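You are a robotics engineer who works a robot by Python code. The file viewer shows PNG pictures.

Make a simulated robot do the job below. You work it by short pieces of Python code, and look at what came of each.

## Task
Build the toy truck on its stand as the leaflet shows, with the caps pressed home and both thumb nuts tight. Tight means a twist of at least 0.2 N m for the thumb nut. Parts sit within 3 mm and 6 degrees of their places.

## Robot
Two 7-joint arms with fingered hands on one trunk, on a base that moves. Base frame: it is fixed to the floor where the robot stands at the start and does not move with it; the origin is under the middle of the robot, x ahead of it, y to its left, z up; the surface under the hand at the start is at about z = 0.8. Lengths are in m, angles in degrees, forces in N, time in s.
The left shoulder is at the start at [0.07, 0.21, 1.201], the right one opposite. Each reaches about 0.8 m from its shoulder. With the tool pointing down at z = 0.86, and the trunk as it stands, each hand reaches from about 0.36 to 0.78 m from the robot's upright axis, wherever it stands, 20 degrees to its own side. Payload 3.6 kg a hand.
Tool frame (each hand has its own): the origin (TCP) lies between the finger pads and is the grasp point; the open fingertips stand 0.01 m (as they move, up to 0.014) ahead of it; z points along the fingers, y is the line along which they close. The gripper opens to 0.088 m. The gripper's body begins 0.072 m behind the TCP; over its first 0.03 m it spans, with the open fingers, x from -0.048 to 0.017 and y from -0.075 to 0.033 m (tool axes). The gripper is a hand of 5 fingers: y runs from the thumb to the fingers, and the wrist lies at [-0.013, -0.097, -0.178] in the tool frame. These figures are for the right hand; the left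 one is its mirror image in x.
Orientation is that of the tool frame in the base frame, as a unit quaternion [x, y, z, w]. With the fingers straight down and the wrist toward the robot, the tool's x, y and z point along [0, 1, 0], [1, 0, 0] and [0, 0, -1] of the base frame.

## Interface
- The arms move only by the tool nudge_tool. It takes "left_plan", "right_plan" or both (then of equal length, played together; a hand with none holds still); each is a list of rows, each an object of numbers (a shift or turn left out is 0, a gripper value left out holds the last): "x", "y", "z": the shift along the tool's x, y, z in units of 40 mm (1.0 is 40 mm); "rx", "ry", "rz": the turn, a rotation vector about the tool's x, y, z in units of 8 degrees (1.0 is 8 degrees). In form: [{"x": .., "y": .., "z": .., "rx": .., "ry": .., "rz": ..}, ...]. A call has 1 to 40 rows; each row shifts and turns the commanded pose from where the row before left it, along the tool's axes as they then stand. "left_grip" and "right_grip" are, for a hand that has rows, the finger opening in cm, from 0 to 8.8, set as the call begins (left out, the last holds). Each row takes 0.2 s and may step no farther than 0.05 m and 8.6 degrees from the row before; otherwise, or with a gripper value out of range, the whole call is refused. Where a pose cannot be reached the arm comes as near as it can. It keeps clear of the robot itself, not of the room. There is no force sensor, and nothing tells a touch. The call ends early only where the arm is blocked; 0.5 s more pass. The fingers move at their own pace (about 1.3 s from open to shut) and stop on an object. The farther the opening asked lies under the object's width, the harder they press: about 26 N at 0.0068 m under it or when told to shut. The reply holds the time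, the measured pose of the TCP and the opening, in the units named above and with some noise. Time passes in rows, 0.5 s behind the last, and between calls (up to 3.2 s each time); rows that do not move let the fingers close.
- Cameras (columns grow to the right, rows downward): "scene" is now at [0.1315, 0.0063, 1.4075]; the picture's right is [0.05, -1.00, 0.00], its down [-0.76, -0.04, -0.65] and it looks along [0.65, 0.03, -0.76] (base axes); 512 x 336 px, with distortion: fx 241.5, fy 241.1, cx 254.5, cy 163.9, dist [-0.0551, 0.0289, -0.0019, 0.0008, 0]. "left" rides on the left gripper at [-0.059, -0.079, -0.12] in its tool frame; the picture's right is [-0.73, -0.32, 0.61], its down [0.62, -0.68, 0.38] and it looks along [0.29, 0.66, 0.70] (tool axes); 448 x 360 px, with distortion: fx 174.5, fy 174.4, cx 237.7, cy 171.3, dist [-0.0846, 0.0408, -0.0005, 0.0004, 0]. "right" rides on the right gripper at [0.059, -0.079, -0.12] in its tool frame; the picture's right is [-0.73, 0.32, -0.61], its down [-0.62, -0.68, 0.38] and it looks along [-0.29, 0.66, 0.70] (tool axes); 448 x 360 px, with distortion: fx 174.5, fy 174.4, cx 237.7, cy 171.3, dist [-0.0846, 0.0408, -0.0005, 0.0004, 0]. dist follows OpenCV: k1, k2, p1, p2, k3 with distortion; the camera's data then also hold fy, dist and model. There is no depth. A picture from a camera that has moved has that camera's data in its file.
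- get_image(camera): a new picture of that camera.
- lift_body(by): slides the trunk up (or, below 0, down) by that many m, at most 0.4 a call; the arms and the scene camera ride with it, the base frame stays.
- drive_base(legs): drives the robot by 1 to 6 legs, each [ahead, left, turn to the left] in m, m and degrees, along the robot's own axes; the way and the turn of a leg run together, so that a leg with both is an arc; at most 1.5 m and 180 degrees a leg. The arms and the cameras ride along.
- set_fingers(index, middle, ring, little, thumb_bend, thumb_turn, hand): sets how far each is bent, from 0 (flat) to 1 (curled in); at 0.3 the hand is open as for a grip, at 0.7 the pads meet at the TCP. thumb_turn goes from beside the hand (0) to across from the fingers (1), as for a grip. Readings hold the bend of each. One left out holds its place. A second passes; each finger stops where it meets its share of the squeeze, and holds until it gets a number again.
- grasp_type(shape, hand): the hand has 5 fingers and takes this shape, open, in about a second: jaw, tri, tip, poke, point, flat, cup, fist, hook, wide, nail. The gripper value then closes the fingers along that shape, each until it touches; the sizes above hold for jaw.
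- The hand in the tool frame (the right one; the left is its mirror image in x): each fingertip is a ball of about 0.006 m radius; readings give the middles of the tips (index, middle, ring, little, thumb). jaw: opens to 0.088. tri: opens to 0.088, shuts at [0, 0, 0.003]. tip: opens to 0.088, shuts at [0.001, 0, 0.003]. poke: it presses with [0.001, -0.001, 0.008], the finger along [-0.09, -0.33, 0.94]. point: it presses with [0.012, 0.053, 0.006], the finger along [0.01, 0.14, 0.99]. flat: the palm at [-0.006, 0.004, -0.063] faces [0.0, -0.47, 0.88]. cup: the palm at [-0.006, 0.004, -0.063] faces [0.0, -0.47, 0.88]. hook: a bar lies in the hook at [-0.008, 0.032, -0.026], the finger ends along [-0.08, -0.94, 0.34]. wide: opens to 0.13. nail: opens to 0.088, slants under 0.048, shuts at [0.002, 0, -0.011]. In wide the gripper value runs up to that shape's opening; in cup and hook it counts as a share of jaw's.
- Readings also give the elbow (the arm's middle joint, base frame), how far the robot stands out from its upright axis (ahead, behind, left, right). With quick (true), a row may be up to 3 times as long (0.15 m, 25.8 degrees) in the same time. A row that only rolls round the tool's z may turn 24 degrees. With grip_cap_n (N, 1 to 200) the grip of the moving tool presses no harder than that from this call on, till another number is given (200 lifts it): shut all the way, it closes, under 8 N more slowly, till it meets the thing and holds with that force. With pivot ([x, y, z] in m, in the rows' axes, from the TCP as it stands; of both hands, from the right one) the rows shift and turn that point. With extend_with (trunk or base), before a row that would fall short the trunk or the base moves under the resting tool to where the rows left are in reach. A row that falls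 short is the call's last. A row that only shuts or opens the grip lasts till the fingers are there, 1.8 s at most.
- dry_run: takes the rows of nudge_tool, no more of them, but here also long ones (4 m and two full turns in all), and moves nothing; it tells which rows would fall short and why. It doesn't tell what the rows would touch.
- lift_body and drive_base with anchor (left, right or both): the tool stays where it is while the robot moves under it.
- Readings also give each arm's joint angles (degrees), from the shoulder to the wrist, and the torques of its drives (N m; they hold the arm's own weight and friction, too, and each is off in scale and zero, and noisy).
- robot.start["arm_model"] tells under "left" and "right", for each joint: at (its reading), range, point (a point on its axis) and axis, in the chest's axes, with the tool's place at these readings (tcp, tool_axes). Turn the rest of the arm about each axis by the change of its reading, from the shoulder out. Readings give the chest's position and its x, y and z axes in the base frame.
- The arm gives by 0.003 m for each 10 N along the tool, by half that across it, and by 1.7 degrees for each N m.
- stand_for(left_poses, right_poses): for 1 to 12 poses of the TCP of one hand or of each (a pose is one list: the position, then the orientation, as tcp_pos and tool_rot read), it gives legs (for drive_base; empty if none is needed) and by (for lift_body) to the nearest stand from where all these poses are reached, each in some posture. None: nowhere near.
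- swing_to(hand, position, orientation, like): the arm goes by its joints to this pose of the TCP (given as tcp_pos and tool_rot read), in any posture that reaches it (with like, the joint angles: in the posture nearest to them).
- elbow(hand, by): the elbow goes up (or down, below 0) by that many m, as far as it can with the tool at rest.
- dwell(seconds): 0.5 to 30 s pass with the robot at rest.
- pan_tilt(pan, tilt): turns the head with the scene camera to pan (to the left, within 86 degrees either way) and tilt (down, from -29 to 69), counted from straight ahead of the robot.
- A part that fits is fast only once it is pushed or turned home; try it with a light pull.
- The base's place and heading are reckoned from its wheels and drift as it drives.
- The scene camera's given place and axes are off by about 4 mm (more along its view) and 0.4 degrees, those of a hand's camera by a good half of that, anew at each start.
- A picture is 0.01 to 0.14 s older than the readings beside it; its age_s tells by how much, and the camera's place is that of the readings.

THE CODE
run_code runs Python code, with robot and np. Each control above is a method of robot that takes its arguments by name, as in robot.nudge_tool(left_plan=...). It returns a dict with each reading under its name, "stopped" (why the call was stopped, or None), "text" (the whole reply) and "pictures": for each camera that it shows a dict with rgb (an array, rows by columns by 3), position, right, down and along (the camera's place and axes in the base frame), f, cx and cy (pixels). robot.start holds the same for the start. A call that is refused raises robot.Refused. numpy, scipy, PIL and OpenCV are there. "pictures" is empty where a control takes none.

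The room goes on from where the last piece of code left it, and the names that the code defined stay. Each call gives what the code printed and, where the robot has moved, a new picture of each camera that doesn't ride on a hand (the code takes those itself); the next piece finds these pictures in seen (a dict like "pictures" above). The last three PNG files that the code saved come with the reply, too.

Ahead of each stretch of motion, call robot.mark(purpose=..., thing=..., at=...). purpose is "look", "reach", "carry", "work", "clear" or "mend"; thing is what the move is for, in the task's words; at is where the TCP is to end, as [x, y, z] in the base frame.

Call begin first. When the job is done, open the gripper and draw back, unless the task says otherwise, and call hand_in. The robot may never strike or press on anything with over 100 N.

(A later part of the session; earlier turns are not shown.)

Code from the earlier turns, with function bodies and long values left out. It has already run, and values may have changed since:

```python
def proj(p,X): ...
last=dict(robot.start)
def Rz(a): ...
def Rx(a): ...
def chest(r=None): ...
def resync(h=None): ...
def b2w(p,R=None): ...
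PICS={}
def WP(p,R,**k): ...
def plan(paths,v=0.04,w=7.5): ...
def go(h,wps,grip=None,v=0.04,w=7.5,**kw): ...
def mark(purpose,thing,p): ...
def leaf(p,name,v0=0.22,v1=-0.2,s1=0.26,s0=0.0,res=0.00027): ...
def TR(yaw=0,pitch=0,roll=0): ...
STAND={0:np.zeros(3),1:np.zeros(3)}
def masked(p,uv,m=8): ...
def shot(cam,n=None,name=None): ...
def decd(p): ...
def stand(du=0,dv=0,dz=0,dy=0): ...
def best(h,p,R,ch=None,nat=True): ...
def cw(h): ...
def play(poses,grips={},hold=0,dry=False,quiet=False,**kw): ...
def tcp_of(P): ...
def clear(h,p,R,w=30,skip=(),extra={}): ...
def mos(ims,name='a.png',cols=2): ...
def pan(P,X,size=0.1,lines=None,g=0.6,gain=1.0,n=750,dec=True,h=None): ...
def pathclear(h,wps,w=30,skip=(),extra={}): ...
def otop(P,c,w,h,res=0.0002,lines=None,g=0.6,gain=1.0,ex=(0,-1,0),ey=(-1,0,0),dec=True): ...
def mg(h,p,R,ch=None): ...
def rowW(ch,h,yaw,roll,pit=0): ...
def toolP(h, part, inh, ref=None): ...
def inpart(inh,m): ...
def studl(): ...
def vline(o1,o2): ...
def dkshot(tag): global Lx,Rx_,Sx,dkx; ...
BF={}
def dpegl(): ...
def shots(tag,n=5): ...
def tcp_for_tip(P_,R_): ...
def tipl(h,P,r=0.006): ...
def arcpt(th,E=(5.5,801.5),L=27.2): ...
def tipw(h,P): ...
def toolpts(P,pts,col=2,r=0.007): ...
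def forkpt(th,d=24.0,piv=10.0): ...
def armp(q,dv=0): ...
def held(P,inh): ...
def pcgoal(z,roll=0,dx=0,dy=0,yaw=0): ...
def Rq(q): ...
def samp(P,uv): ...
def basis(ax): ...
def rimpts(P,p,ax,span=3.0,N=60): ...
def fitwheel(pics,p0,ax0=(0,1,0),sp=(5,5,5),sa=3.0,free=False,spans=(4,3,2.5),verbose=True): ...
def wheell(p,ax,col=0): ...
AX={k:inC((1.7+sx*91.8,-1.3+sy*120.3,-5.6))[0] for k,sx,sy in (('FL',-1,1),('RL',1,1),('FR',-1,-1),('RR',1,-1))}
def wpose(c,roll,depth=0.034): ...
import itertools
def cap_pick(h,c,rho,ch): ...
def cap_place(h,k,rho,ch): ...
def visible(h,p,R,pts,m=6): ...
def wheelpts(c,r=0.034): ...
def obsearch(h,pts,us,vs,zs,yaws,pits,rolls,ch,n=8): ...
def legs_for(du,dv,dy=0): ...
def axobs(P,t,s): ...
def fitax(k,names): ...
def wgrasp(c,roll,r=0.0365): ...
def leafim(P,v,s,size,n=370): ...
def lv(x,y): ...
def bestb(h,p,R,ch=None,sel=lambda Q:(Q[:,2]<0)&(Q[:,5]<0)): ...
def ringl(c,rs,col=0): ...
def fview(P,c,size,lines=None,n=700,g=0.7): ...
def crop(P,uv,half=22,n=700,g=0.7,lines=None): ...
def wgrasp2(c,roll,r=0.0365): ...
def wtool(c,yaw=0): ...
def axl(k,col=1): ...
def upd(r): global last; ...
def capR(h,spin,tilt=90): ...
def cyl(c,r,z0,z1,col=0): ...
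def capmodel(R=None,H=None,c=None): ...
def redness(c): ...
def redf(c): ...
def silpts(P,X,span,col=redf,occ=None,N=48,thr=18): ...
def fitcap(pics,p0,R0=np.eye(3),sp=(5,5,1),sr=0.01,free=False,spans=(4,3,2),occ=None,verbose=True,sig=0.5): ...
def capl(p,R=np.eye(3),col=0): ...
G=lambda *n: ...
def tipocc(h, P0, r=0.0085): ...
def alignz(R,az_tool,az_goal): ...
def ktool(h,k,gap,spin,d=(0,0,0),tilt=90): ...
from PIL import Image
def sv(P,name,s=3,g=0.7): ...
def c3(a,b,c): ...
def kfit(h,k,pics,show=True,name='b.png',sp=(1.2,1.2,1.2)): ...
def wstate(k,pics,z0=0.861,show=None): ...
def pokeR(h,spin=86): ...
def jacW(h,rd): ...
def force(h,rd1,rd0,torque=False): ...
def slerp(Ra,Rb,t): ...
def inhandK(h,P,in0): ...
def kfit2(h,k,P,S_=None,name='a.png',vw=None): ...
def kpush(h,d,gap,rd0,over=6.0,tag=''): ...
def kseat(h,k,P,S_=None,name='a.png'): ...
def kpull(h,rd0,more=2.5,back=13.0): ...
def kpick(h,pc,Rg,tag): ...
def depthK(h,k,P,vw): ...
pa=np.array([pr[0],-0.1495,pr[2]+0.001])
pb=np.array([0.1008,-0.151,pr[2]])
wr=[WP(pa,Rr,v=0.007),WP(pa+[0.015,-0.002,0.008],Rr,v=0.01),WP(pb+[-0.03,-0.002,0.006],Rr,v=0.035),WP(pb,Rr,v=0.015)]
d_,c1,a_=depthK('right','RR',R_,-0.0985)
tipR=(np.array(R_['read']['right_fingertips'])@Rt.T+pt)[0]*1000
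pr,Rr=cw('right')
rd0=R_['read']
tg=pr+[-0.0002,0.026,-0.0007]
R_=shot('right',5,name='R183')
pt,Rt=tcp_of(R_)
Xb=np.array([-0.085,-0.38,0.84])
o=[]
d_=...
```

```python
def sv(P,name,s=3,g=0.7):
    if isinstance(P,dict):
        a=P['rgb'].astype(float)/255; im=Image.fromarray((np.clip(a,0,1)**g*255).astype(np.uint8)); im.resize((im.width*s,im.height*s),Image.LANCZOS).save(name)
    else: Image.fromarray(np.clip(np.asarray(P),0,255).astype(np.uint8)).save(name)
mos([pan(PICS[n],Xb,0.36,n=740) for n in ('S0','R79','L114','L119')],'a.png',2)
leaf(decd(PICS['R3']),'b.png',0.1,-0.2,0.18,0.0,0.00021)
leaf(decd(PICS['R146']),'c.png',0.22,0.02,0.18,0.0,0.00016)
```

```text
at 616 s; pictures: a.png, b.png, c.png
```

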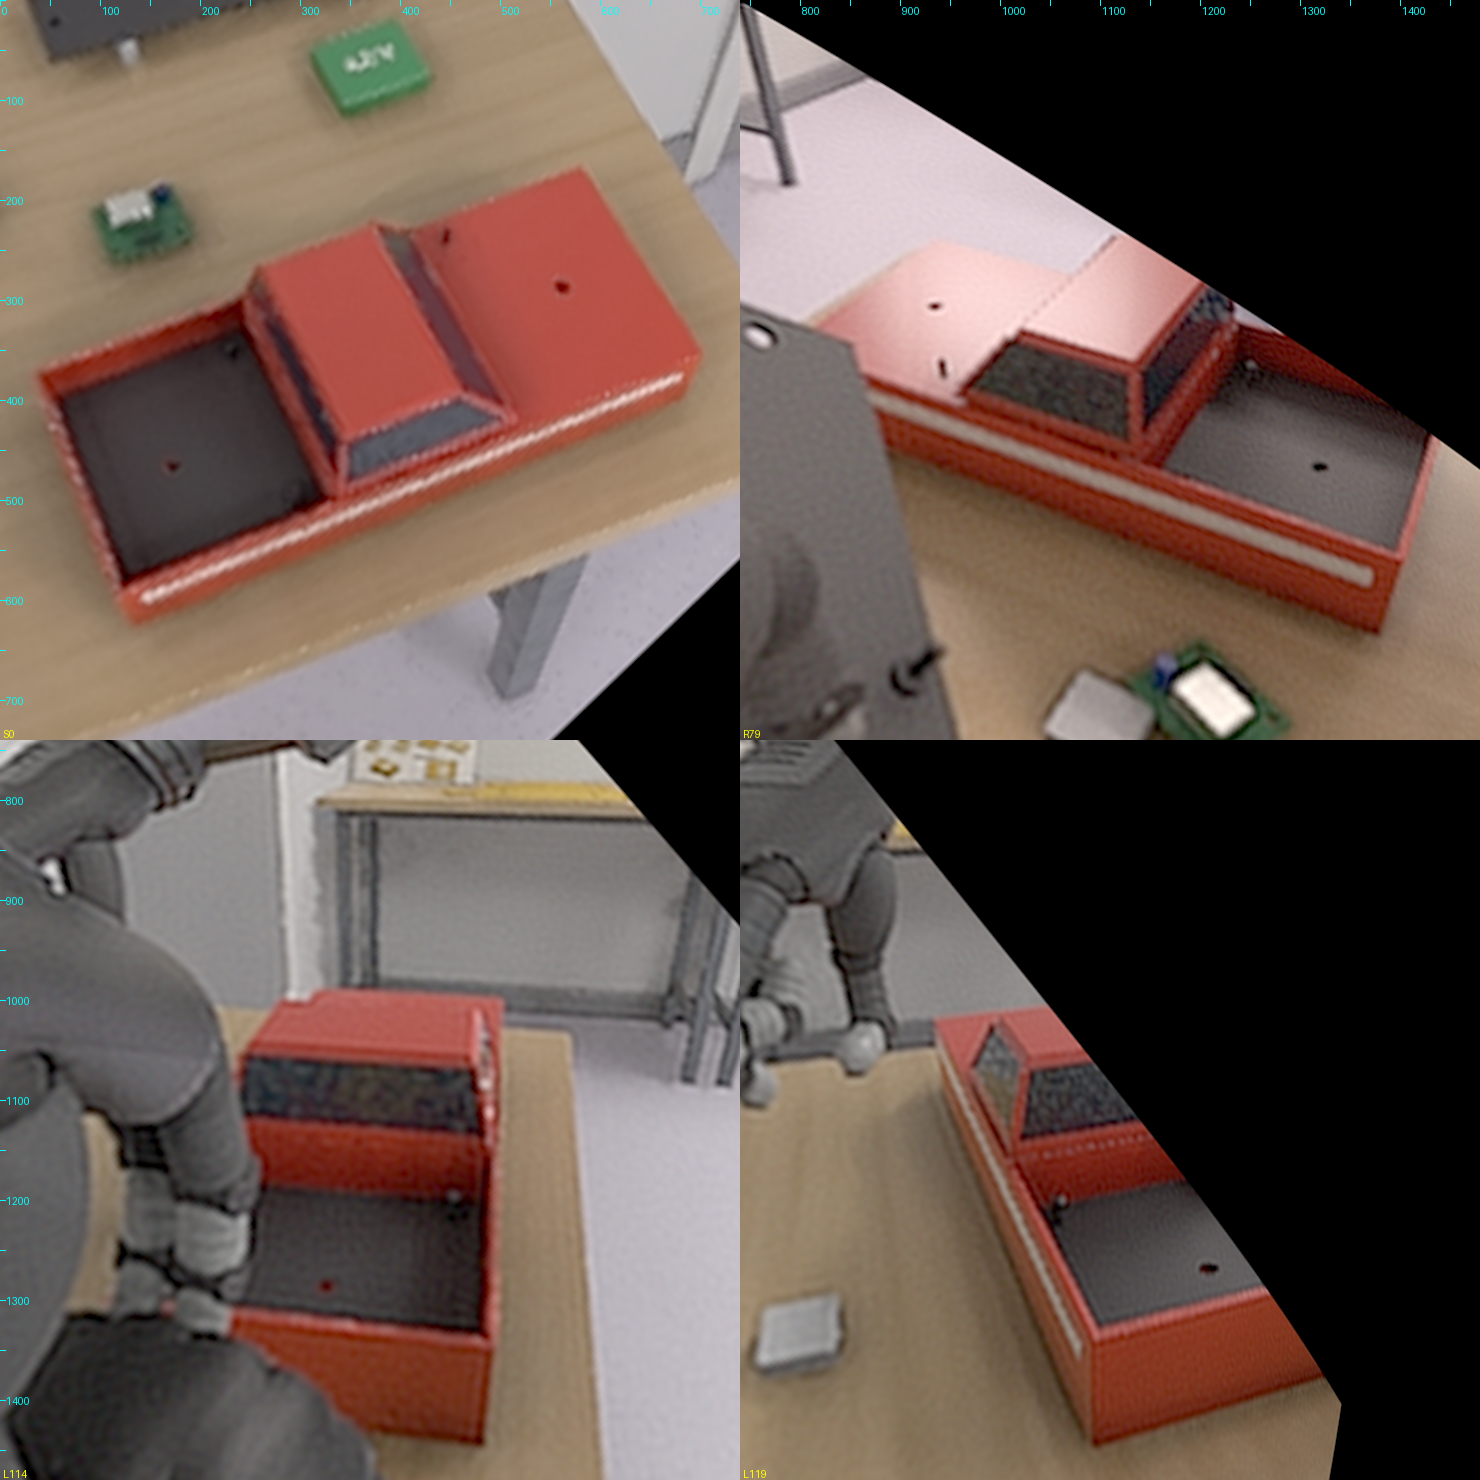

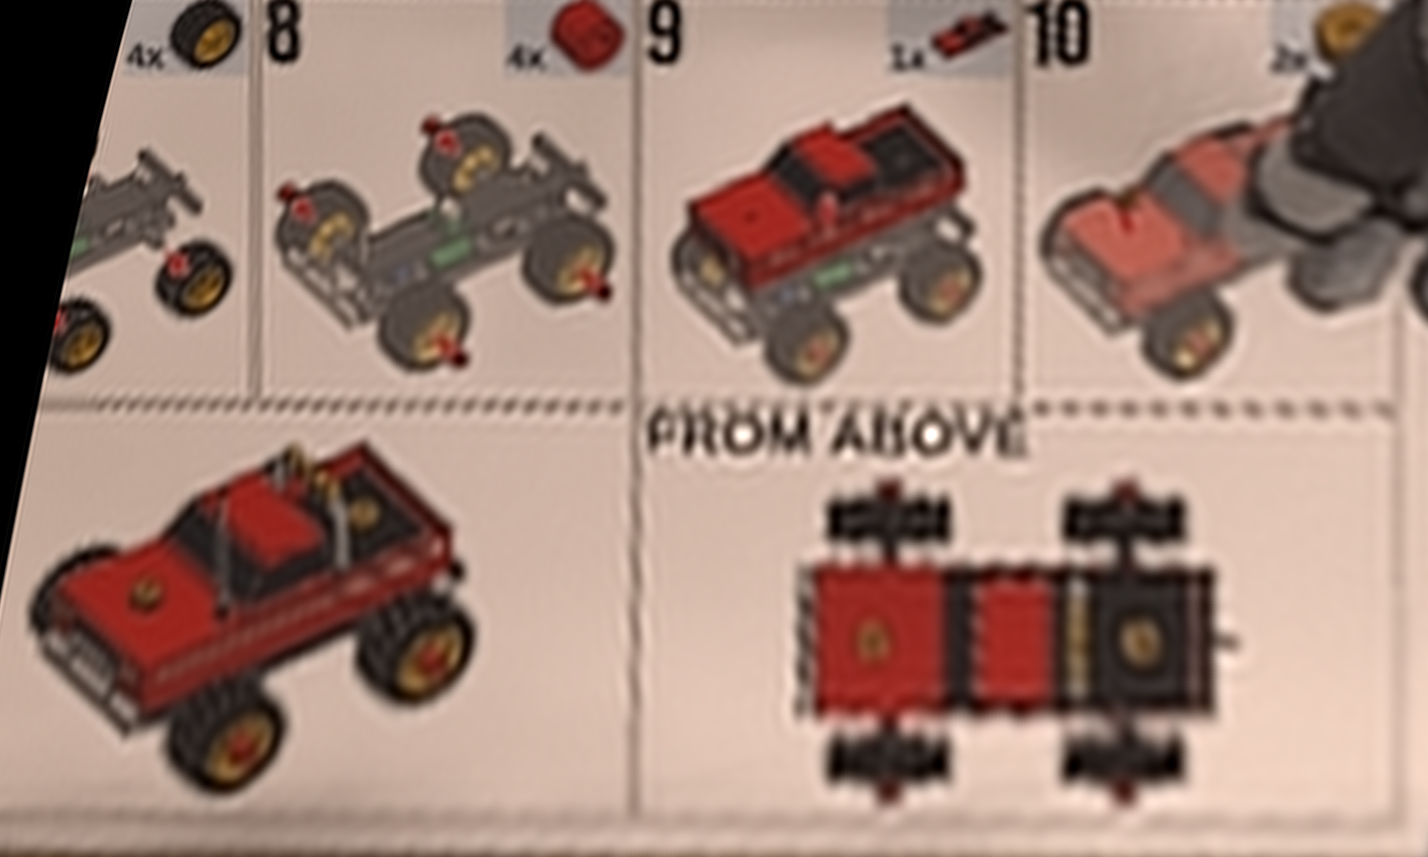

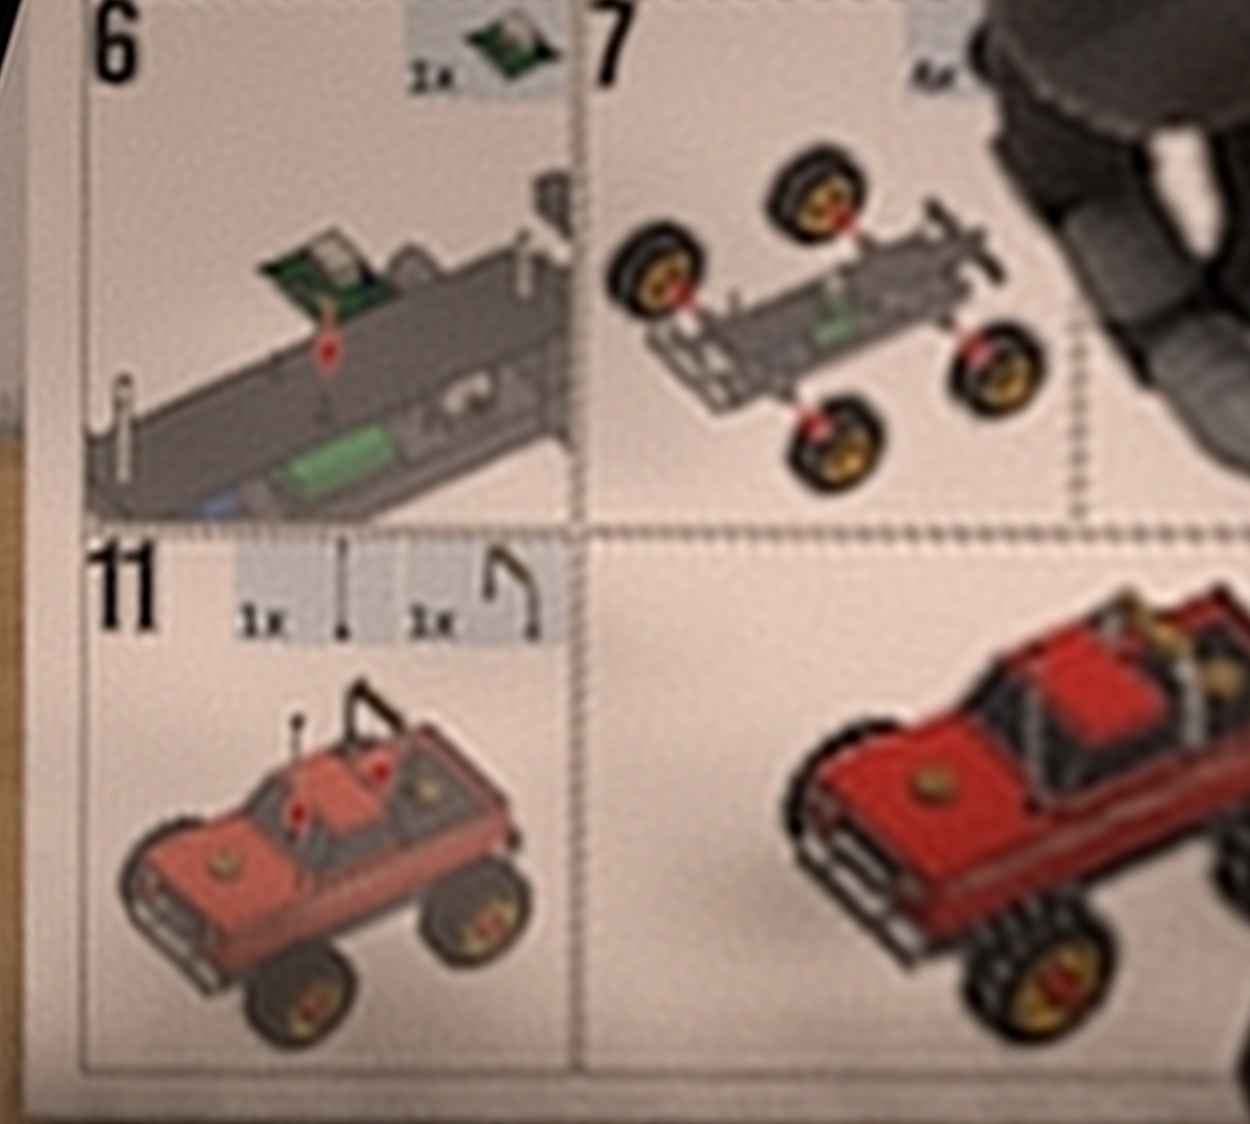

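```python
print({k:v for k,v in last.items() if 'stand' in k or 'base' in k.lower() and 'finger' not in k})
pk_=np.array([-0.086,-0.372,0.862]); pl_=np.array([0.012,-0.004,0.952]); ph_=pl_+[0,0,0.08]
res=[]
for du,dv,dy,dz in itertools.product((-0.1,-0.05,0,0.03),(0,0.1,0.15,0.2,0.25,0.3),(0,-15,-30,-45,-60),(0,0.1,0.18)):
    ch=stand(du,dv,dz,dy)
    m1=mg('right',pk_,TR(-2),ch)
    if m1<8: continue
    m2=mg('right',pl_,TR(-90),ch); m3=mg('right',ph_,TR(-90),ch)
    res.append((min(m1,m2,m3),du,dv,dy,dz,m1,m2,m3))
res.sort(reverse=True)
for r_ in res[:25]: print(r_)
print([r_ for r_ in res if r_[1:4]==(0,0,0)])
```

```text
{'stands out': [0.513, 0.267, 0.574, 0.584]}
(9, 0.03, 0.1, -45, 0, 46, 9, 10)
(8, 0.03, 0.15, -45, 0, 26, 9, 8)
(8, 0.03, 0, -30, 0, 41, 8, 9)
(8, 0, 0.15, -45, 0, 15, 8, 8)
(7, 0.03, 0.1, -45, 0.1, 28, 7, 9)
(7, 0, 0.1, -45, 0.1, 18, 7, 8)
(7, 0, 0.1, -45, 0, 40, 7, 7)
(7, 0, 0, -30, 0, 45, 7, 7)
(6, 0.03, 0.1, -30, 0, 51, 6, 6)
(6, 0, 0.1, -30, 0.18, 10, 6, 6)
(6, 0, 0.1, -30, 0.1, 38, 6, 6)
(6, 0, 0, -30, 0.1, 59, 6, 6)
(5, 0.03, 0.2, 0, 0, 21, 7, 5)
(5, 0.03, 0.15, -30, 0.1, 23, 5, 5)
(5, 0.03, 0.1, -30, 0.18, 20, 6, 5)
(5, 0.03, 0.1, -30, 0.1, 44, 5, 6)
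(5, 0.03, 0, -30, 0.1, 54, 5, 8)
(5, 0, 0.15, -30, 0.1, 13, 6, 5)
(5, 0, 0.1, -30, 0, 50, 6, 5)
(5, 0, 0, -30, 0.18, 49, 5, 6)
(5, -0.05, 0.1, -30, 0.1, 25, 6, 5)
(4, 0.03, 0.15, -30, 0, 42, 5, 4)
(4, 0.03, 0, -30, 0.18, 54, 4, 5)
(4, 0, 0.15, -30, 0, 37, 5, 4)
(4, -0.05, 0.15, -30, 0, 24, 5, 4)
[(-4, 0, 0, 0, 0, 20, -4, -2), (-5, 0, 0, 0, 0.18, 35, -4, -5), (-5, 0, 0, 0, 0.1, 27, -5, -5)]
at 616 s; pictures: none, as the robot has not moved
```

```python
res=[]
for du,dv,dy,dz in itertools.product((-0.05,0,0.04),(0,-0.1,-0.2,-0.3,-0.4),(10,0,-15,-30,-45),(0,0.1)):
    ch=stand(du,dv,dz,dy)
    m1=mg('left',pk_,TR(-2),ch)
    if m1<8: continue
    m2=mg('left',pl_,TR(-90),ch); m3=mg('left',ph_,TR(-90),ch); m4=mg('left',pk_+[0,0,0.15],TR(-15),ch)
    res.append((min(m1,m2,m3,m4),du,dv,dy,dz,m1,m2,m3,m4))
res.sort(reverse=True)
for r_ in res[:12]: print(r_)
print('--')
for r_ in sorted(res,key=lambda r:(-r[2],-r[0]))[:14]: print(r_)
print(best('right',pl_,TR(-90),stand(0.03,0,0,-30)),best('right',pk_,TR(-2),stand(0.03,0,0,-30)))
for y in (90,135,180): print(y,best('right',pk_,TR(y)),best('right',pl_,TR(y)), best('left',pk_,TR(y),stand(0,-0.4,0,0)))
```

```text
(10, 0, -0.3, -45, 0, 10, 11, 11, 18)
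(10, -0.05, -0.2, -45, 0.1, 10, 29, 22, 15)
(10, -0.05, -0.2, -45, 0, 10, 21, 19, 16)
(10, -0.05, -0.3, -45, 0, 10, 13, 17, 17)
(10, -0.05, -0.4, -15, 0, 10, 25, 19, 19)
(10, -0.05, -0.4, -30, 0, 11, 18, 10, 17)
(9, 0, -0.4, -30, 0, 9, 14, 13, 12)
(9, -0.05, -0.3, -45, 0.1, 9, 23, 16, 14)
(9, -0.05, -0.4, -15, 0.1, 9, 32, 27, 15)
(8, -0.05, -0.3, -30, 0.1, 8, 39, 32, 14)
(8, -0.05, -0.3, -30, 0, 8, 30, 22, 16)
(8, -0.05, -0.4, -30, 0.1, 8, 35, 21, 15)
--
(10, -0.05, -0.2, -45, 0.1, 10, 29, 22, 15)
(10, -0.05, -0.2, -45, 0, 10, 21, 19, 16)
(10, 0, -0.3, -45, 0, 10, 11, 11, 18)
(10, -0.05, -0.3, -45, 0, 10, 13, 17, 17)
(9, -0.05, -0.3, -45, 0.1, 9, 23, 16, 14)
(8, -0.05, -0.3, -30, 0.1, 8, 39, 32, 14)
(8, -0.05, -0.3, -30, 0, 8, 30, 22, 16)
(10, -0.05, -0.4, -15, 0, 10, 25, 19, 19)
(10, -0.05, -0.4, -30, 0, 11, 18, 10, 17)
(9, 0, -0.4, -30, 0, 9, 14, 13, 12)
(9, -0.05, -0.4, -15, 0.1, 9, 32, 27, 15)
(8, -0.05, -0.4, -30, 0.1, 8, 35, 21, 15)
(8, [124, -13, -139, 100, 112, -72, 159], [-0.12, -0.06, 1.35]) (41, [71, 85, -99, 103, 75, -27, 9], [-0.44, -0.36, 1.18])
90 (7, [130, 64, 137, 70, -157, -72, -165], [-0.16, -0.29, 1.26]) (25, [98, 80, -112, 119, 113, -50, -52], [-0.17, -0.31, 1.2]) (-21, [81, -44, -122, 51, 97, -102, 174], [-0.16, -0.21, 1.15])
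135 (4, [109, 48, 140, 68, -160, -76, 160], [-0.08, -0.23, 1.24]) (13, [112, 61, -131, 105, 135, -68, -100], [-0.1, -0.25, 1.24]) (-23, [76, -45, -124, 31, 118, -104, -161], [-0.17, -0.21, 1.14])
180 (19, [96, 24, 126, 82, -145, -62, 114], [-0.02, -0.12, 1.21]) (1, [118, 41, -144, 100, 138, -80, -138], [-0.05, -0.17, 1.29]) (-7, [77, -30, -112, 47, 126, -88, -120], [-0.13, -0.14, 1.13])
at 616 s; pictures: none, as the robot has not moved
```

```python
print(TR(-90,0,20).round(2),TR(-90,20,0).round(2))
for ro in (-35,-25,-15,0,15,25,35):
    print(ro,[ (mg('right',pk_,TR(-2,0,ro),ch),mg('right',pl_,TR(-90,0,ro),ch),mg('right',ph_,TR(-90,0,ro),ch)) for ch in (stand(),stand(0,0,0,-15),stand(0,0,0,-30),stand(0,0.1,0,-15),stand(0,0.1,0,-30),stand(0,0.2,0,0))])
for ro in (-35,-25,-15,0,15,25,35):
    print('L',ro,[ (mg('left',pk_,TR(-2,0,ro),ch),mg('left',pl_,TR(-90,0,ro),ch),mg('left',ph_,TR(-90,0,ro),ch)) for ch in (stand(),stand(0,0,0,-30),stand(0,-0.15,0,-30),stand(0,-0.25,0,-15),stand(-0.05,-0.25,0,-30),stand(0,-0.4,0,-15))])
```

```text
[[ 0.94  0.    0.34]
 [ 0.   -1.    0.  ]
 [ 0.34  0.   -0.94]] [[ 1.    0.    0.  ]
 [ 0.   -0.94 -0.34]
 [ 0.    0.34 -0.94]]
-35 [(21, -9, -11), (23, -10, -13), (27, -16, -19), (33, -9, -12), (44, -12, -14), (33, 4, 2)]
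-25 [(24, -5, -9), (26, -4, -7), (33, -7, -9), (32, -5, -8), (50, -4, -7), (30, 4, 2)]
-15 [(20, -3, -5), (26, 0, -2), (37, 0, -2), (32, -1, -4), (52, 0, -1), (30, 4, 2)]
0 [(20, -4, -2), (27, 5, 3), (45, 7, 7), (31, 2, 0), (50, 6, 5), (16, 8, 3)]
15 [(26, 0, -2), (27, -1, -2), (48, -1, 7), (30, -6, 0), (33, 1, 7), (-99, 7, 7)]
25 [(22, -2, -1), (26, 4, 4), (38, 4, -3), (21, -1, -3), (21, 1, -4), (-99, 6, 2)]
35 [(16, -4, -2), (26, 2, 6), (29, 8, 10), (6, -4, -2), (-99, 4, 6), (-99, 2, -3)]
L -35 [(-99, -99, -6), (-99, 26, 23), (9, 23, 19), (10, 14, 9), (14, 12, 8), (15, 3, -2)]
L -25 [(-99, 1, 3), (-99, 35, 31), (4, 32, 26), (5, 22, 17), (15, 20, 15), (9, 11, 5)]
L -15 [(-99, 8, 8), (-99, 40, 37), (-1, 33, 30), (0, 30, 25), (11, 27, 20), (10, 18, 11)]
L 0 [(-99, 13, 13), (-99, 39, 37), (-13, 22, 20), (-8, 30, 29), (4, 30, 27), (5, 27, 19)]
L 15 [(-99, 16, 16), (-99, 30, 28), (-99, 12, 10), (-18, 20, 18), (-4, 20, 18), (-2, 25, 23)]
L 25 [(-99, 17, 17), (-99, 25, 23), (-99, 7, 4), (-30, 14, 11), (-11, 14, 11), (-7, 19, 17)]
L 35 [(-99, 18, 18), (-99, 22, 19), (-99, 3, -1), (-99, 9, 5), (-99, 9, 5), (-13, 15, 11)]
at 616 s; pictures: none, as the robot has not moved
```

```python
res=[]
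ant=np.array([0.23,0.512,0.86]); rb=np.array([0.232,0.394,0.885]); nut=np.array([0.162,0.171,0.812])
for du,dv,dy,dz in itertools.product((-0.05,0,0.03),(0.1,0.15,0.2,0.25,0.3,0.35),(10,0,-15,-30,-45),(-0.08,0,0.1)):
    ch=stand(du,dv,dz,dy)
    m2=mg('right',pl_,TR(-90),ch); m3=mg('right',ph_,TR(-90),ch)
    res.append((min(m2,m3),du,dv,dy,dz,m2,m3))
res.sort(reverse=True)
for r_ in res[:14]:
    ch=stand(r_[1],r_[2],r_[4],r_[3]); print(r_,best('right',pl_,TR(-90),ch),mg('left',rb,TR(0),ch),mg('left',nut,TR(0),ch))
print('--')
for dv in (0.15,0.2,0.25,0.3):
    r_=[x for x in res if x[2]==dv][0]; print(r_)
c,Rc=chest(); print(b2w(c,Rc))
```

```text
(35, -0.05, 0.35, 10, 0, 36, 35) (36, [102, 13, 110, 103, -97, -28, 0], [-0.03, 0.36, 1.25]) -99 -99
(34, -0.05, 0.35, 10, 0.1, 34, 35) (34, [78, 11, 112, 95, -77, -35, 2], [-0.03, 0.37, 1.23]) -99 -99
(33, 0, 0.35, 10, 0.1, 33, 33) (33, [77, 10, 113, 105, -63, -37, -14], [0.01, 0.37, 1.22]) -99 -99
(31, -0.05, 0.35, 10, -0.08, 35, 31) (35, [120, 12, 108, 104, -126, -25, 15], [-0.06, 0.35, 1.26]) -99 -99
(30, 0, 0.35, 10, 0, 31, 30) (31, [88, 9, 102, 113, -75, -44, -15], [0.02, 0.38, 1.18]) -99 -99
(30, 0, 0.35, 10, -0.08, 30, 30) (30, [96, 8, 91, 114, -87, -49, -13], [0.02, 0.38, 1.15]) -99 -99
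(28, -0.05, 0.3, 10, 0.1, 28, 30) (28, [86, 5, 118, 102, -80, -27, 2], [-0.03, 0.35, 1.26]) -99 -99
(27, 0.03, 0.35, 10, 0.1, 33, 27) (33, [76, 10, 114, 110, -55, -40, -22], [0.04, 0.37, 1.22]) -99 -99
(27, 0.03, 0.35, 0, 0, 27, 27) (27, [112, 4, 120, 116, -82, -17, -24], [0.01, 0.33, 1.3]) -99 -99
(27, -0.05, 0.3, 10, 0, 29, 27) (29, [110, 7, 118, 110, -106, -19, 7], [-0.04, 0.34, 1.29]) -99 -99
(26, -0.05, 0.35, 0, 0.1, 26, 26) (26, [89, 3, 121, 91, -99, -23, 15], [-0.06, 0.34, 1.28]) -99 -99
(25, 0.03, 0.35, 10, 0, 26, 25) (26, [81, 8, 99, 118, -67, -53, -19], [0.05, 0.38, 1.15]) -99 -99
(25, 0.03, 0.35, 10, -0.08, 25, 27) (25, [92, 9, 89, 119, -80, -55, -20], [0.05, 0.38, 1.13]) -99 -99
(25, 0.03, 0.35, 0, 0.1, 25, 26) (25, [89, 2, 122, 108, -61, -24, -25], [0.02, 0.34, 1.28]) -99 -99
--
(10, -0.05, 0.15, 10, 0.1, 10, 11)
(17, -0.05, 0.2, 10, 0.1, 17, 17)
(22, -0.05, 0.25, 10, 0.1, 22, 23)
(28, -0.05, 0.3, 10, 0.1, 28, 30)
(array([-0.4227,  0.1621,  1.2011]), array([[ 0.9791, -0.2031,  0.0016],
       [ 0.2032,  0.9791, -0.0049],
       [-0.0005,  0.0051,  1.    ]]))
at 616 s; pictures: none, as the robot has not moved
```

```python
res=[]
for du,dv,dy,dz,ro in itertools.product((-0.1,-0.05,0),(-0.25,-0.3,-0.35,-0.4,-0.45),(-15,-25,-35),(0,0.08),(0,-12,-22)):
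    ch=stand(du,dv,dz,dy)
    m1=mg('left',pk_,TR(-2,0,ro),ch)
    if m1<10: continue
    m2=mg('left',pl_,TR(-90,0,ro),ch); m3=mg('left',pl_+[0,0,0.1],TR(-90,0,ro),ch); m4=mg('left',pk_+[0,0,0.15],TR(-2,0,ro),ch)
    res.append((min(m1,m2,m3,m4),du,dv,dy,dz,ro,m1,m2,m3,m4))
res.sort(reverse=True)
for r_ in res[:16]:
    ch=stand(r_[1],r_[2],r_[4],r_[3]); print(r_,best('left',pk_,TR(-2,0,r_[5]),ch)[1:],best('left',pl_,TR(-90,0,r_[5]),ch)[1:])
```

```text
(17, -0.1, -0.25, -35, 0.08, -12, 17, 31, 24, 18) ([79, -6, -127, 76, 43, -63, 136], [-0.13, -0.09, 1.21]) ([82, 66, -109, 89, 131, -50, -64], [-0.14, 0.27, 1.25])
(17, -0.1, -0.25, -35, 0.08, -22, 21, 22, 17, 20) ([77, 0, -124, 81, 30, -60, 146], [-0.12, -0.06, 1.2]) ([83, 60, -113, 79, 142, -59, -67], [-0.12, 0.24, 1.25])
(17, -0.1, -0.3, -35, 0.08, -12, 17, 28, 19, 17) ([83, 1, -130, 88, 39, -64, 143], [-0.11, -0.11, 1.22]) ([87, 71, -116, 87, 136, -53, -72], [-0.15, 0.24, 1.26])
(16, -0.05, -0.25, -35, 0.08, -22, 16, 28, 20, 16) ([80, -6, -130, 87, 32, -65, 156], [-0.08, -0.09, 1.21]) ([84, 67, -115, 93, 136, -52, -61], [-0.09, 0.27, 1.26])
(16, -0.05, -0.3, -25, 0.08, -22, 16, 22, 17, 16) ([77, -6, -128, 90, 26, -65, 150], [-0.09, -0.07, 1.2]) ([87, 56, -118, 84, 142, -58, -68], [-0.12, 0.24, 1.26])
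(16, -0.1, -0.25, -35, 0, -12, 17, 25, 16, 19) ([95, -6, -128, 87, 54, -63, 138], [-0.12, -0.09, 1.21]) ([100, 69, -117, 95, 132, -56, -57], [-0.15, 0.28, 1.21])
(16, -0.1, -0.3, -25, 0.08, -12, 16, 26, 21, 16) ([75, -6, -121, 78, 36, -65, 129], [-0.14, -0.07, 1.19]) ([85, 54, -113, 79, 137, -55, -72], [-0.16, 0.23, 1.26])
(16, -0.1, -0.35, -25, 0.08, -12, 18, 22, 16, 19) ([81, -2, -129, 90, 35, -63, 138], [-0.12, -0.1, 1.22]) ([88, 58, -118, 77, 142, -59, -80], [-0.17, 0.2, 1.26])
(15, -0.05, -0.4, -15, 0.08, -12, 15, 21, 16, 17) ([82, -7, -132, 98, 31, -66, 143], [-0.1, -0.11, 1.22]) ([91, 53, -123, 79, 143, -59, -83], [-0.17, 0.18, 1.27])
(15, -0.1, -0.3, -25, 0, -12, 16, 22, 15, 18) ([92, -7, -124, 90, 49, -64, 133], [-0.13, -0.08, 1.2]) ([102, 56, -123, 85, 141, -59, -67], [-0.17, 0.24, 1.23])
(14, -0.1, -0.25, -25, 0.08, -22, 18, 18, 14, 16) ([57, -5, -100, 70, 16, -63, 118], [-0.18, -0.01, 1.11]) ([83, 43, -112, 68, 143, -63, -68], [-0.13, 0.23, 1.24])
(14, -0.1, -0.3, -35, 0, 0, 14, 28, 16, 18) ([100, -7, -132, 91, 65, -67, 132], [-0.13, -0.15, 1.23]) ([104, 81, -119, 104, 121, -51, -60], [-0.19, 0.27, 1.21])
(14, -0.1, -0.35, -15, 0.08, -12, 16, 18, 14, 16) ([70, -6, -116, 81, 30, -65, 120], [-0.17, -0.06, 1.17]) ([85, 41, -115, 65, 143, -63, -81], [-0.19, 0.18, 1.25])
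(14, -0.1, -0.35, -25, 0, 0, 14, 27, 18, 17) ([99, -9, -130, 94, 60, -66, 129], [-0.14, -0.14, 1.23]) ([101, 69, -118, 94, 129, -54, -70], [-0.21, 0.24, 1.22])
(14, -0.1, -0.45, -15, 0.08, 0, 14, 22, 18, 18) ([84, -3, -131, 94, 39, -67, 126], [-0.14, -0.14, 1.23]) ([88, 55, -117, 70, 142, -58, -96], [-0.23, 0.14, 1.26])
(13, -0.05, -0.25, -35, 0, -12, 13, 27, 18, 15) ([96, -10, -128, 93, 54, -68, 145], [-0.08, -0.11, 1.21]) ([96, 77, -112, 108, 123, -54, -48], [-0.12, 0.31, 1.2])
at 616 s; pictures: none, as the robot has not moved
```

```python
pr,Rr=cw('right'); pl,Rl=cw('left')
Rpl=Rx(20)@capR('left',84); tipL=np.array([-0.0018,0.001,0.0032])
pf=np.array([-0.0825,0.1225+0.0055+0.010,0.8618])-Rpl@tipL-np.array([0.0003,0.0026,0.0013])
wl=[WP(np.array([-0.08,0.24,0.905]),slerp(Rl,Rpl,0.82)),WP(pf+[0,0.015,0.003],slerp(Rl,Rpl,0.98)),WP(pf,Rpl,v=0.008)]
Rpr=TR(20); ppr=np.array([0.0,-0.19,1.03])
print(best('right',ppr,Rpr),best('right',ppr,TR(45)),best('right',ppr+[0,-0.05,0],TR(30)))
Rpr=TR(35); ppr=np.array([0.01,-0.22,1.02])
wr=[WP(pr+[0,-0.022,0.0],Rr,v=0.007),WP(pr+[-0.005,-0.05,0.03],slerp(Rr,Rpr,0.12),v=0.012),WP(ppr,Rpr,v=0.015)]
P_=plan({'left':wl,'right':wr}); print(len(P_['left']))
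for i in range(0,len(P_['left']),2): print(P_['left'][i][0].round(3),P_['right'][i][0].round(3),clear('left',*P_['left'][i],5,skip=('axF',)),clear('right',*P_['right'][i],5,skip=('axR',)))
print(play(P_,dry=True)['text'][:30])
```

```text
(14, [136, 2, 117, 130, -82, -66, -138], [-0.09, -0.02, 1.41]) (21, [148, 14, 124, 121, -107, -60, -145], [-0.13, -0.1, 1.44]) (22, [146, 17, 118, 118, -101, -59, -140], [-0.12, -0.11, 1.43])
22
[-0.051  0.616  0.958] [ 0.101 -0.132  0.863] (146, 'table', 9) (-1, 'wRR', 9)
[-0.055  0.566  0.951] [ 0.1   -0.145  0.866] (136, 'mat', 1) (13, 'wRR', 9)
[-0.059  0.511  0.943] [ 0.098 -0.162  0.879] (126, 'mat', 1) (29, 'wRR', 9)
[-0.063  0.456  0.935] [ 0.091 -0.175  0.898] (117, 'mat', 1) (42, 'wRR', 9)
[-0.068  0.4    0.928] [ 0.08  -0.183  0.915] (108, 'mat', 1) (52, 'wRR', 9)
[-0.072  0.345  0.92 ] [ 0.069 -0.189  0.932] (99, 'mat', 1) (62, 'wRR', 0)
[-0.076  0.29   0.912] [ 0.058 -0.195  0.949] (91, 'mat', 1) (73, 'wRR', 0)
[-0.08   0.233  0.901] [ 0.047 -0.201  0.965] (76, 'mat', 5) (86, 'wRR', 0)
[-0.083  0.179  0.877] [ 0.036 -0.207  0.982] (52, 'table', 5) (101, 'wRR', 0)
[-0.084  0.156  0.867] [ 0.024 -0.212  0.999] (32, 'wFL', 9) (118, 'wRR', 0)
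[-0.085  0.144  0.863] [ 0.013 -0.218  1.015] (20, 'wFL', 9) (137, 'wRR', 0)
22 rows: every row is in reach
every row is in reach
left fin
at 616 s; pictures: scene
```

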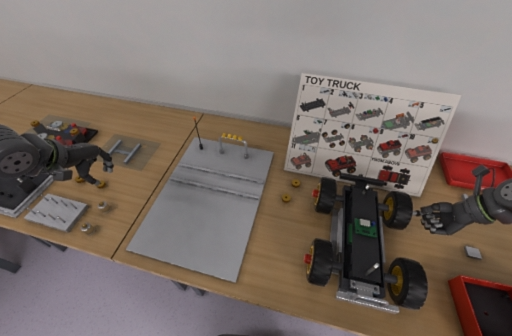

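```python
print(bestb('right',ppr,Rpr),bestb('right',ppr,TR(35,20)),bestb('right',ppr,TR(35,40)))
Rpr=TR(35,25)
wr=[WP(pr+[0,-0.022,0.0],Rr,v=0.007),WP(pr+[-0.005,-0.05,0.03],slerp(Rr,Rpr,0.12),v=0.012),WP(ppr,Rpr,v=0.015)]
P_=plan({'left':wl,'right':wr})
assert 'every row' in play(P_,dry=True)['text'][:30]
mark('reach','cap',pf)
upd(robot.grasp_type(shape='poke',hand='left'))
play(P_,{'left':0},grip_cap_n=26)
L,S,R_=shots('184')
d_,c1,a_=depthK('left','FL',L,0.089); print(d_,c1)
pt,Rt=tcp_of(L); tipR=(np.array(L['read']['left_fingertips'])@Rt.T+pt)[0]*1000; print(tipR.round(1),pt*1000,cw('left')[0]*1000)
mos([pan(L,AX['FL'],0.09,n=740)],'a.png',1)
```

```text
(26, [41, 120, -60, 118, 127, -34, -38], [-0.33, -0.32, 1.31]) (25, [76, 122, -91, 119, 139, -30, -60], [-0.39, -0.33, 1.23]) (26, [46, 121, -90, 115, -136, -40, -144], [-0.35, -0.32, 1.29])
23 rows: every row is in reach
left tcp [-0.0847  0.141   0.8637] err mm [-0.1  2.8  1.3] deg [ 0.1  0.  -0.3] w 0.0 q [51.8, 29.3, -87.6, 116.7, 58.3, -57.2, 159.8]
right tcp [ 0.0119 -0.2208  1.0197] err mm [ 1.9 -0.8 -0.3] deg [-0.   0.1 -0. ] w 0.0 q [94.4, 123.9, -104.2, 116.9, 134.0, -34.5, -60.6]
[-0.4 14.6  0.3] [-82.4  87.8 861.1]
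[-83.4 138.4 863.7] [-85.4073 140.8181 863.8112] [-84.7304 138.1279 862.3522]
at 623 s; pictures: scene, a.png
```

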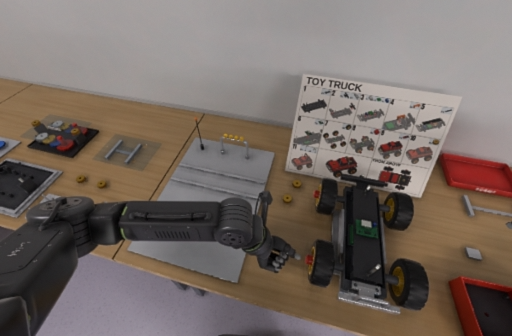

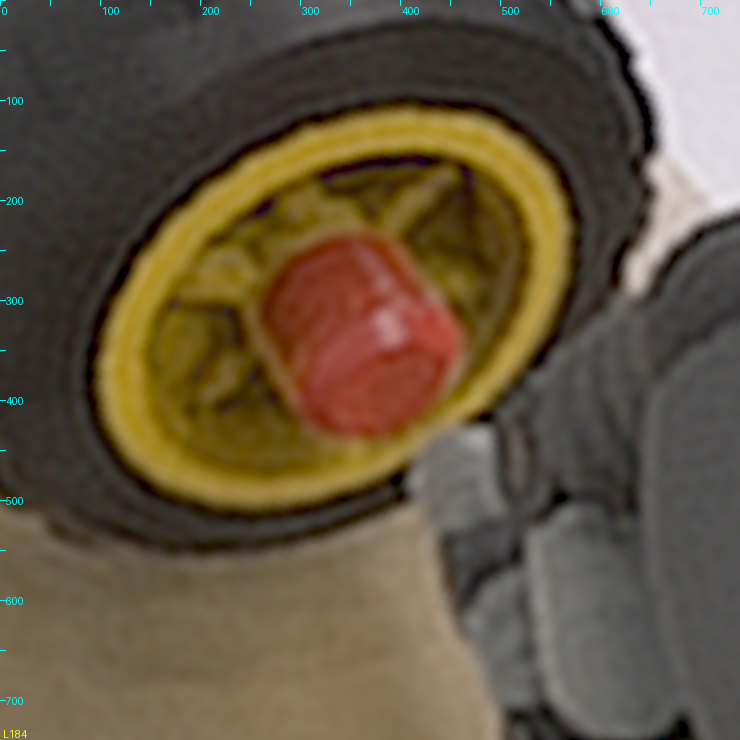

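```python
pl,Rl=cw('left'); rd0=L['read']
tg=pl+[0.0008,-0.0265,-0.0017]
mark('work','cap',tg)
go('left',[WP(pl+[0.0008,-0.009,-0.0017],Rl,v=0.004),WP(tg,Rl,v=0.003)])
print(force('left',last,rd0))
L=shot('left',5,name='L185')
print(depthK('left','FL',L,0.088))
mos([pan(PICS['L184'],AX['FL'],0.09,n=740),pan(L,AX['FL'],0.09,n=740)],'a.png',2)
pl,Rl=cw('left'); Rtv=TR(23,0,-12); ptv=np.array([0.072,0.135,1.02])
wl=[WP(pl+[0,0.022,0],Rl,v=0.007),WP(pl+[0.005,0.05,0.03],slerp(Rl,Rtv,0.12),v=0.015),WP(np.array([0.0,0.165,0.98]),slerp(Rl,Rtv,0.6)),WP(ptv,Rtv)]
print(pathclear('left',wl,5,skip=('axF',)),best('left',ptv,Rtv))
print(go('left',wl,w=6.5,dry=True)['text'][:300])
```

```text
left tcp [-0.0825  0.1287  0.8621] err mm [ 1.4 17.1  1.4] deg [ 0.3 -0.   0.2] w 0.0 q [52.1, 25.8, -88.2, 115.1, 56.6, -58.4, 162.5]
(array([  1.6 , -28.55,  -2.64]), array([ 0.52, -0.44, -0.16, -0.14,  0.07, -0.24, -0.08]))
(array([-0.1, 16.1,  1. ]), array([-81.6,  88.3, 859.9]), array([-0.003,  1.   ,  0.013]))
[(-5, 'wFL', 9), (1, 'wFL', 9), (8, 'wFL', 9), (16, 'wFL', 9), (26, 'wFL', 9), (33, 'wFL', 9), (37, 'wFL', 9), (42, 'wFL', 9), (50, 'wFL', 9), (61, 'wFL', 9), (74, 'wFL', 9), (87, 'wFL', 9), (90, 'wRL', 0), (92, 'wRL', 0), (97, 'wRL', 9), (102, 'wRL', 9), (105, 'wRL', 9)] (17, [117, -6, -118, 97, 73, -63, 126], [-0.12, 0.39, 1.33])
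18 rows: every row is in reach
every row is in reach
left fingertips at the last pose, as now bent (base frame): [[0.672, 0.256, 1.019], [0.667, 0.274, 1.057], [0.662, 0.288, 1.062], [0.659, 0.299, 1.065], [0.669, 0.26, 1.055]]
at 626 s; pictures: scene, a.png
```

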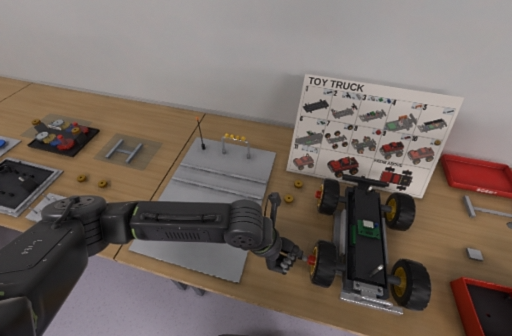

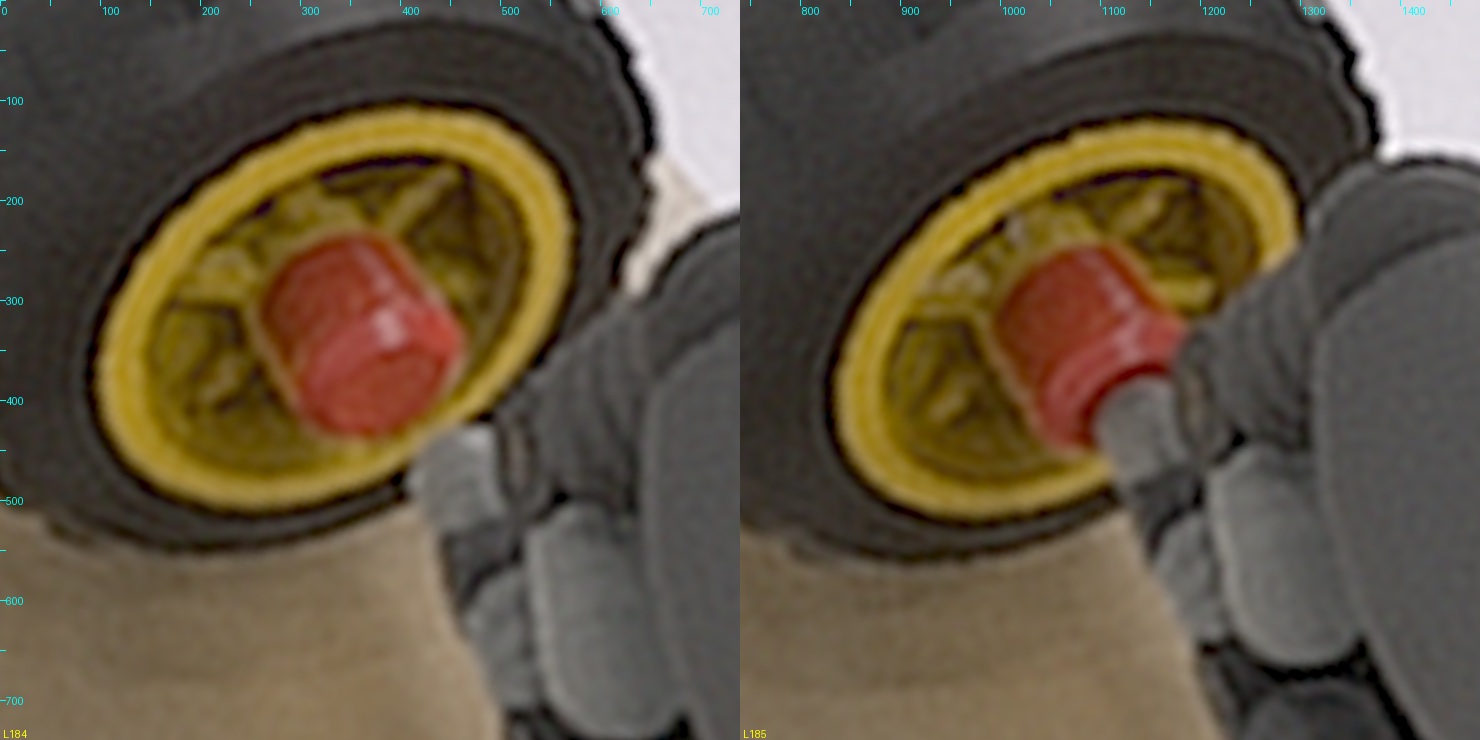

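```python
mark('clear','cap',ptv)
go('left',wl,w=6.5)
L,S,R_=shots('186')
print(legs_for(-0.1,-0.3,-25))
sv(R_,'a.png',3)
```

```text
left tcp [0.0728 0.1403 1.0216] err mm [0.8 5.3 1.6] deg [-0.2  0.1 -0.1] w 0.0 q [109.7, -0.7, -110.9, 99.4, 66.3, -71.5, 123.7]
[[-0.1590521067549079, -0.2733172347307516, -25.0]]
at 630 s; pictures: scene, a.png
```

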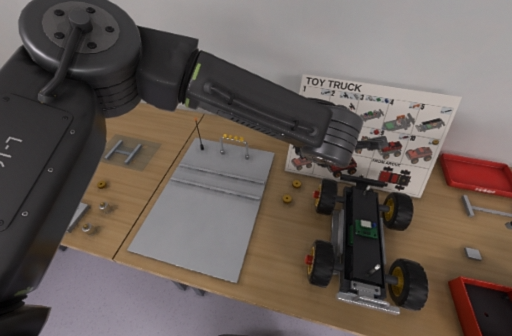

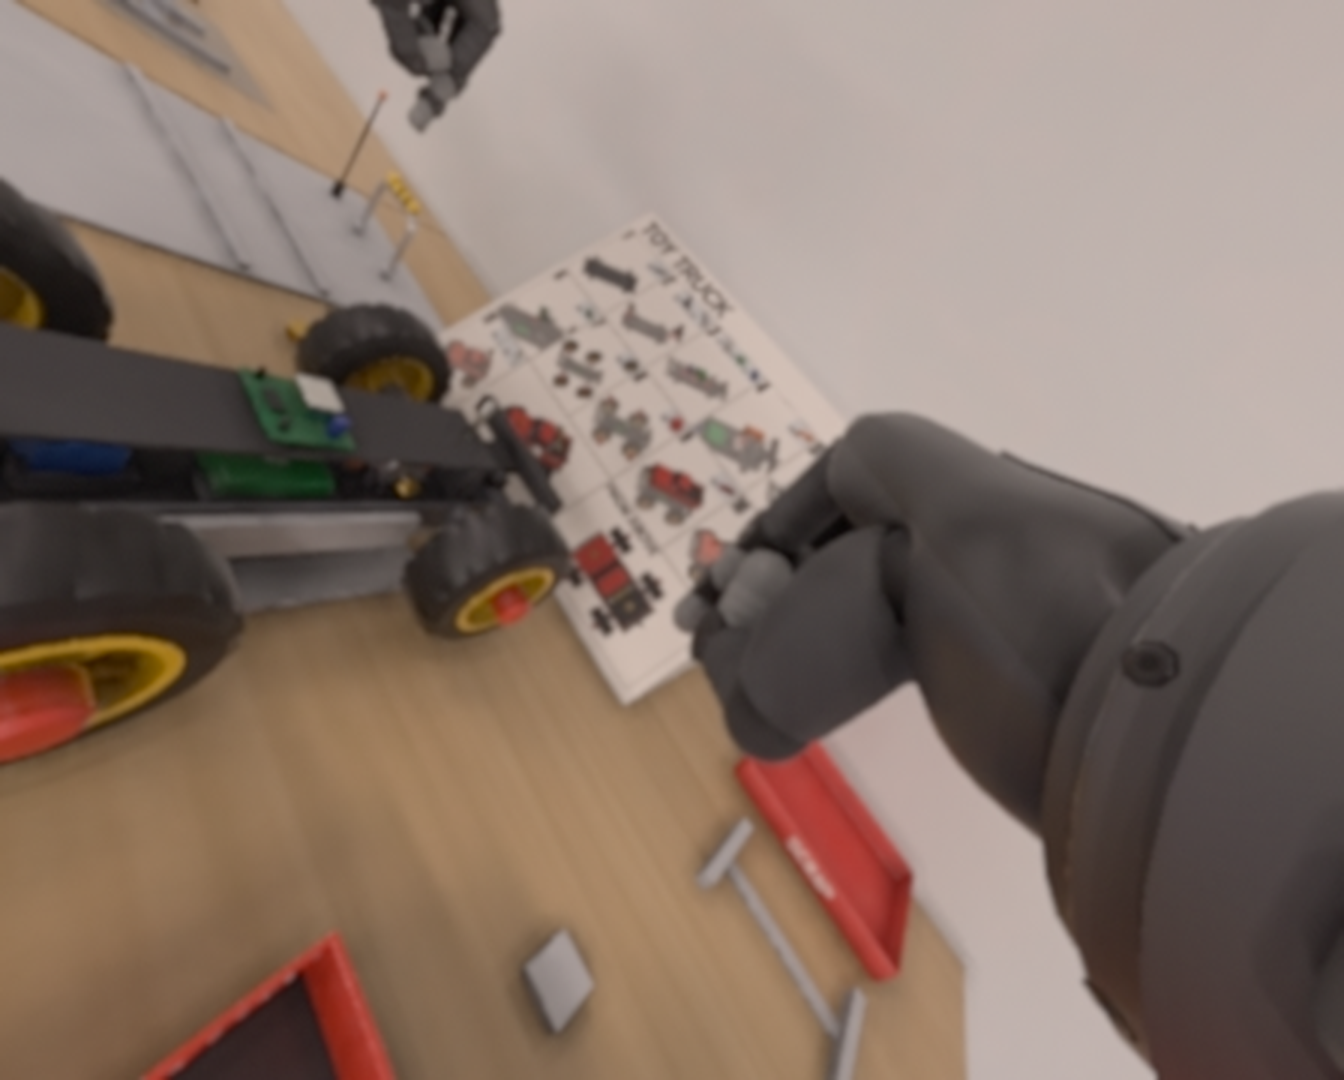

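```python
d_=Rz(7)@np.array([-0.09,-0.305,0]); print(d_)
for dd in (d_,Rz(-12.5)@d_):
    ch=stand(dd[0],dd[1],0,-25); print(dd.round(3),mg('left',pk_,TR(-2,0,-12),ch),mg('left',pl_,TR(-90,0,-12),ch),mg('left',pl_+[0,0,0.1],TR(-90,0,-12),ch))
mark('reach','red body',np.array([-0.086,-0.372,1.02]))
upd(robot.drive_base(legs=legs_for(d_[0],d_[1],-25)))
STAND[6]=STAND[5].copy(); CUR=6; resync()
c,Rc=chest(); print(b2w(c,Rc)); print(cw('left'),cw('right'))
L,S,R_=shots('187'); resync(); print(STAND[6],cw('left')[0])
sv(L,'a.png',3); sv(S,'b.png',3)
```

```text
[-0.0522 -0.3137  0.    ]
[-0.052 -0.314  0.   ] 12 24 16
[-0.119 -0.295  0.   ] 16 21 14
(array([-0.5369, -0.1277,  1.2056]), array([[ 0.9703,  0.2421,  0.0022],
       [-0.2421,  0.9703, -0.0007],
       [-0.0023,  0.0002,  1.    ]]))
(array([-0.107 , -0.3645,  1.021 ]), array([[ 0.0498,  0.9987, -0.0145],
       [ 0.9761, -0.0517, -0.2113],
       [-0.2118, -0.0036, -0.9773]])) (array([-0.3189, -0.6607,  1.0209]), array([[-0.1614,  0.8969,  0.4118],
       [ 0.9869,  0.1479,  0.0648],
       [-0.0028,  0.4169, -0.909 ]]))
[-5.4855  2.2167  0.326 ] [-0.1046 -0.3607  1.021 ]
at 632 s; pictures: scene, a.png, b.png
```

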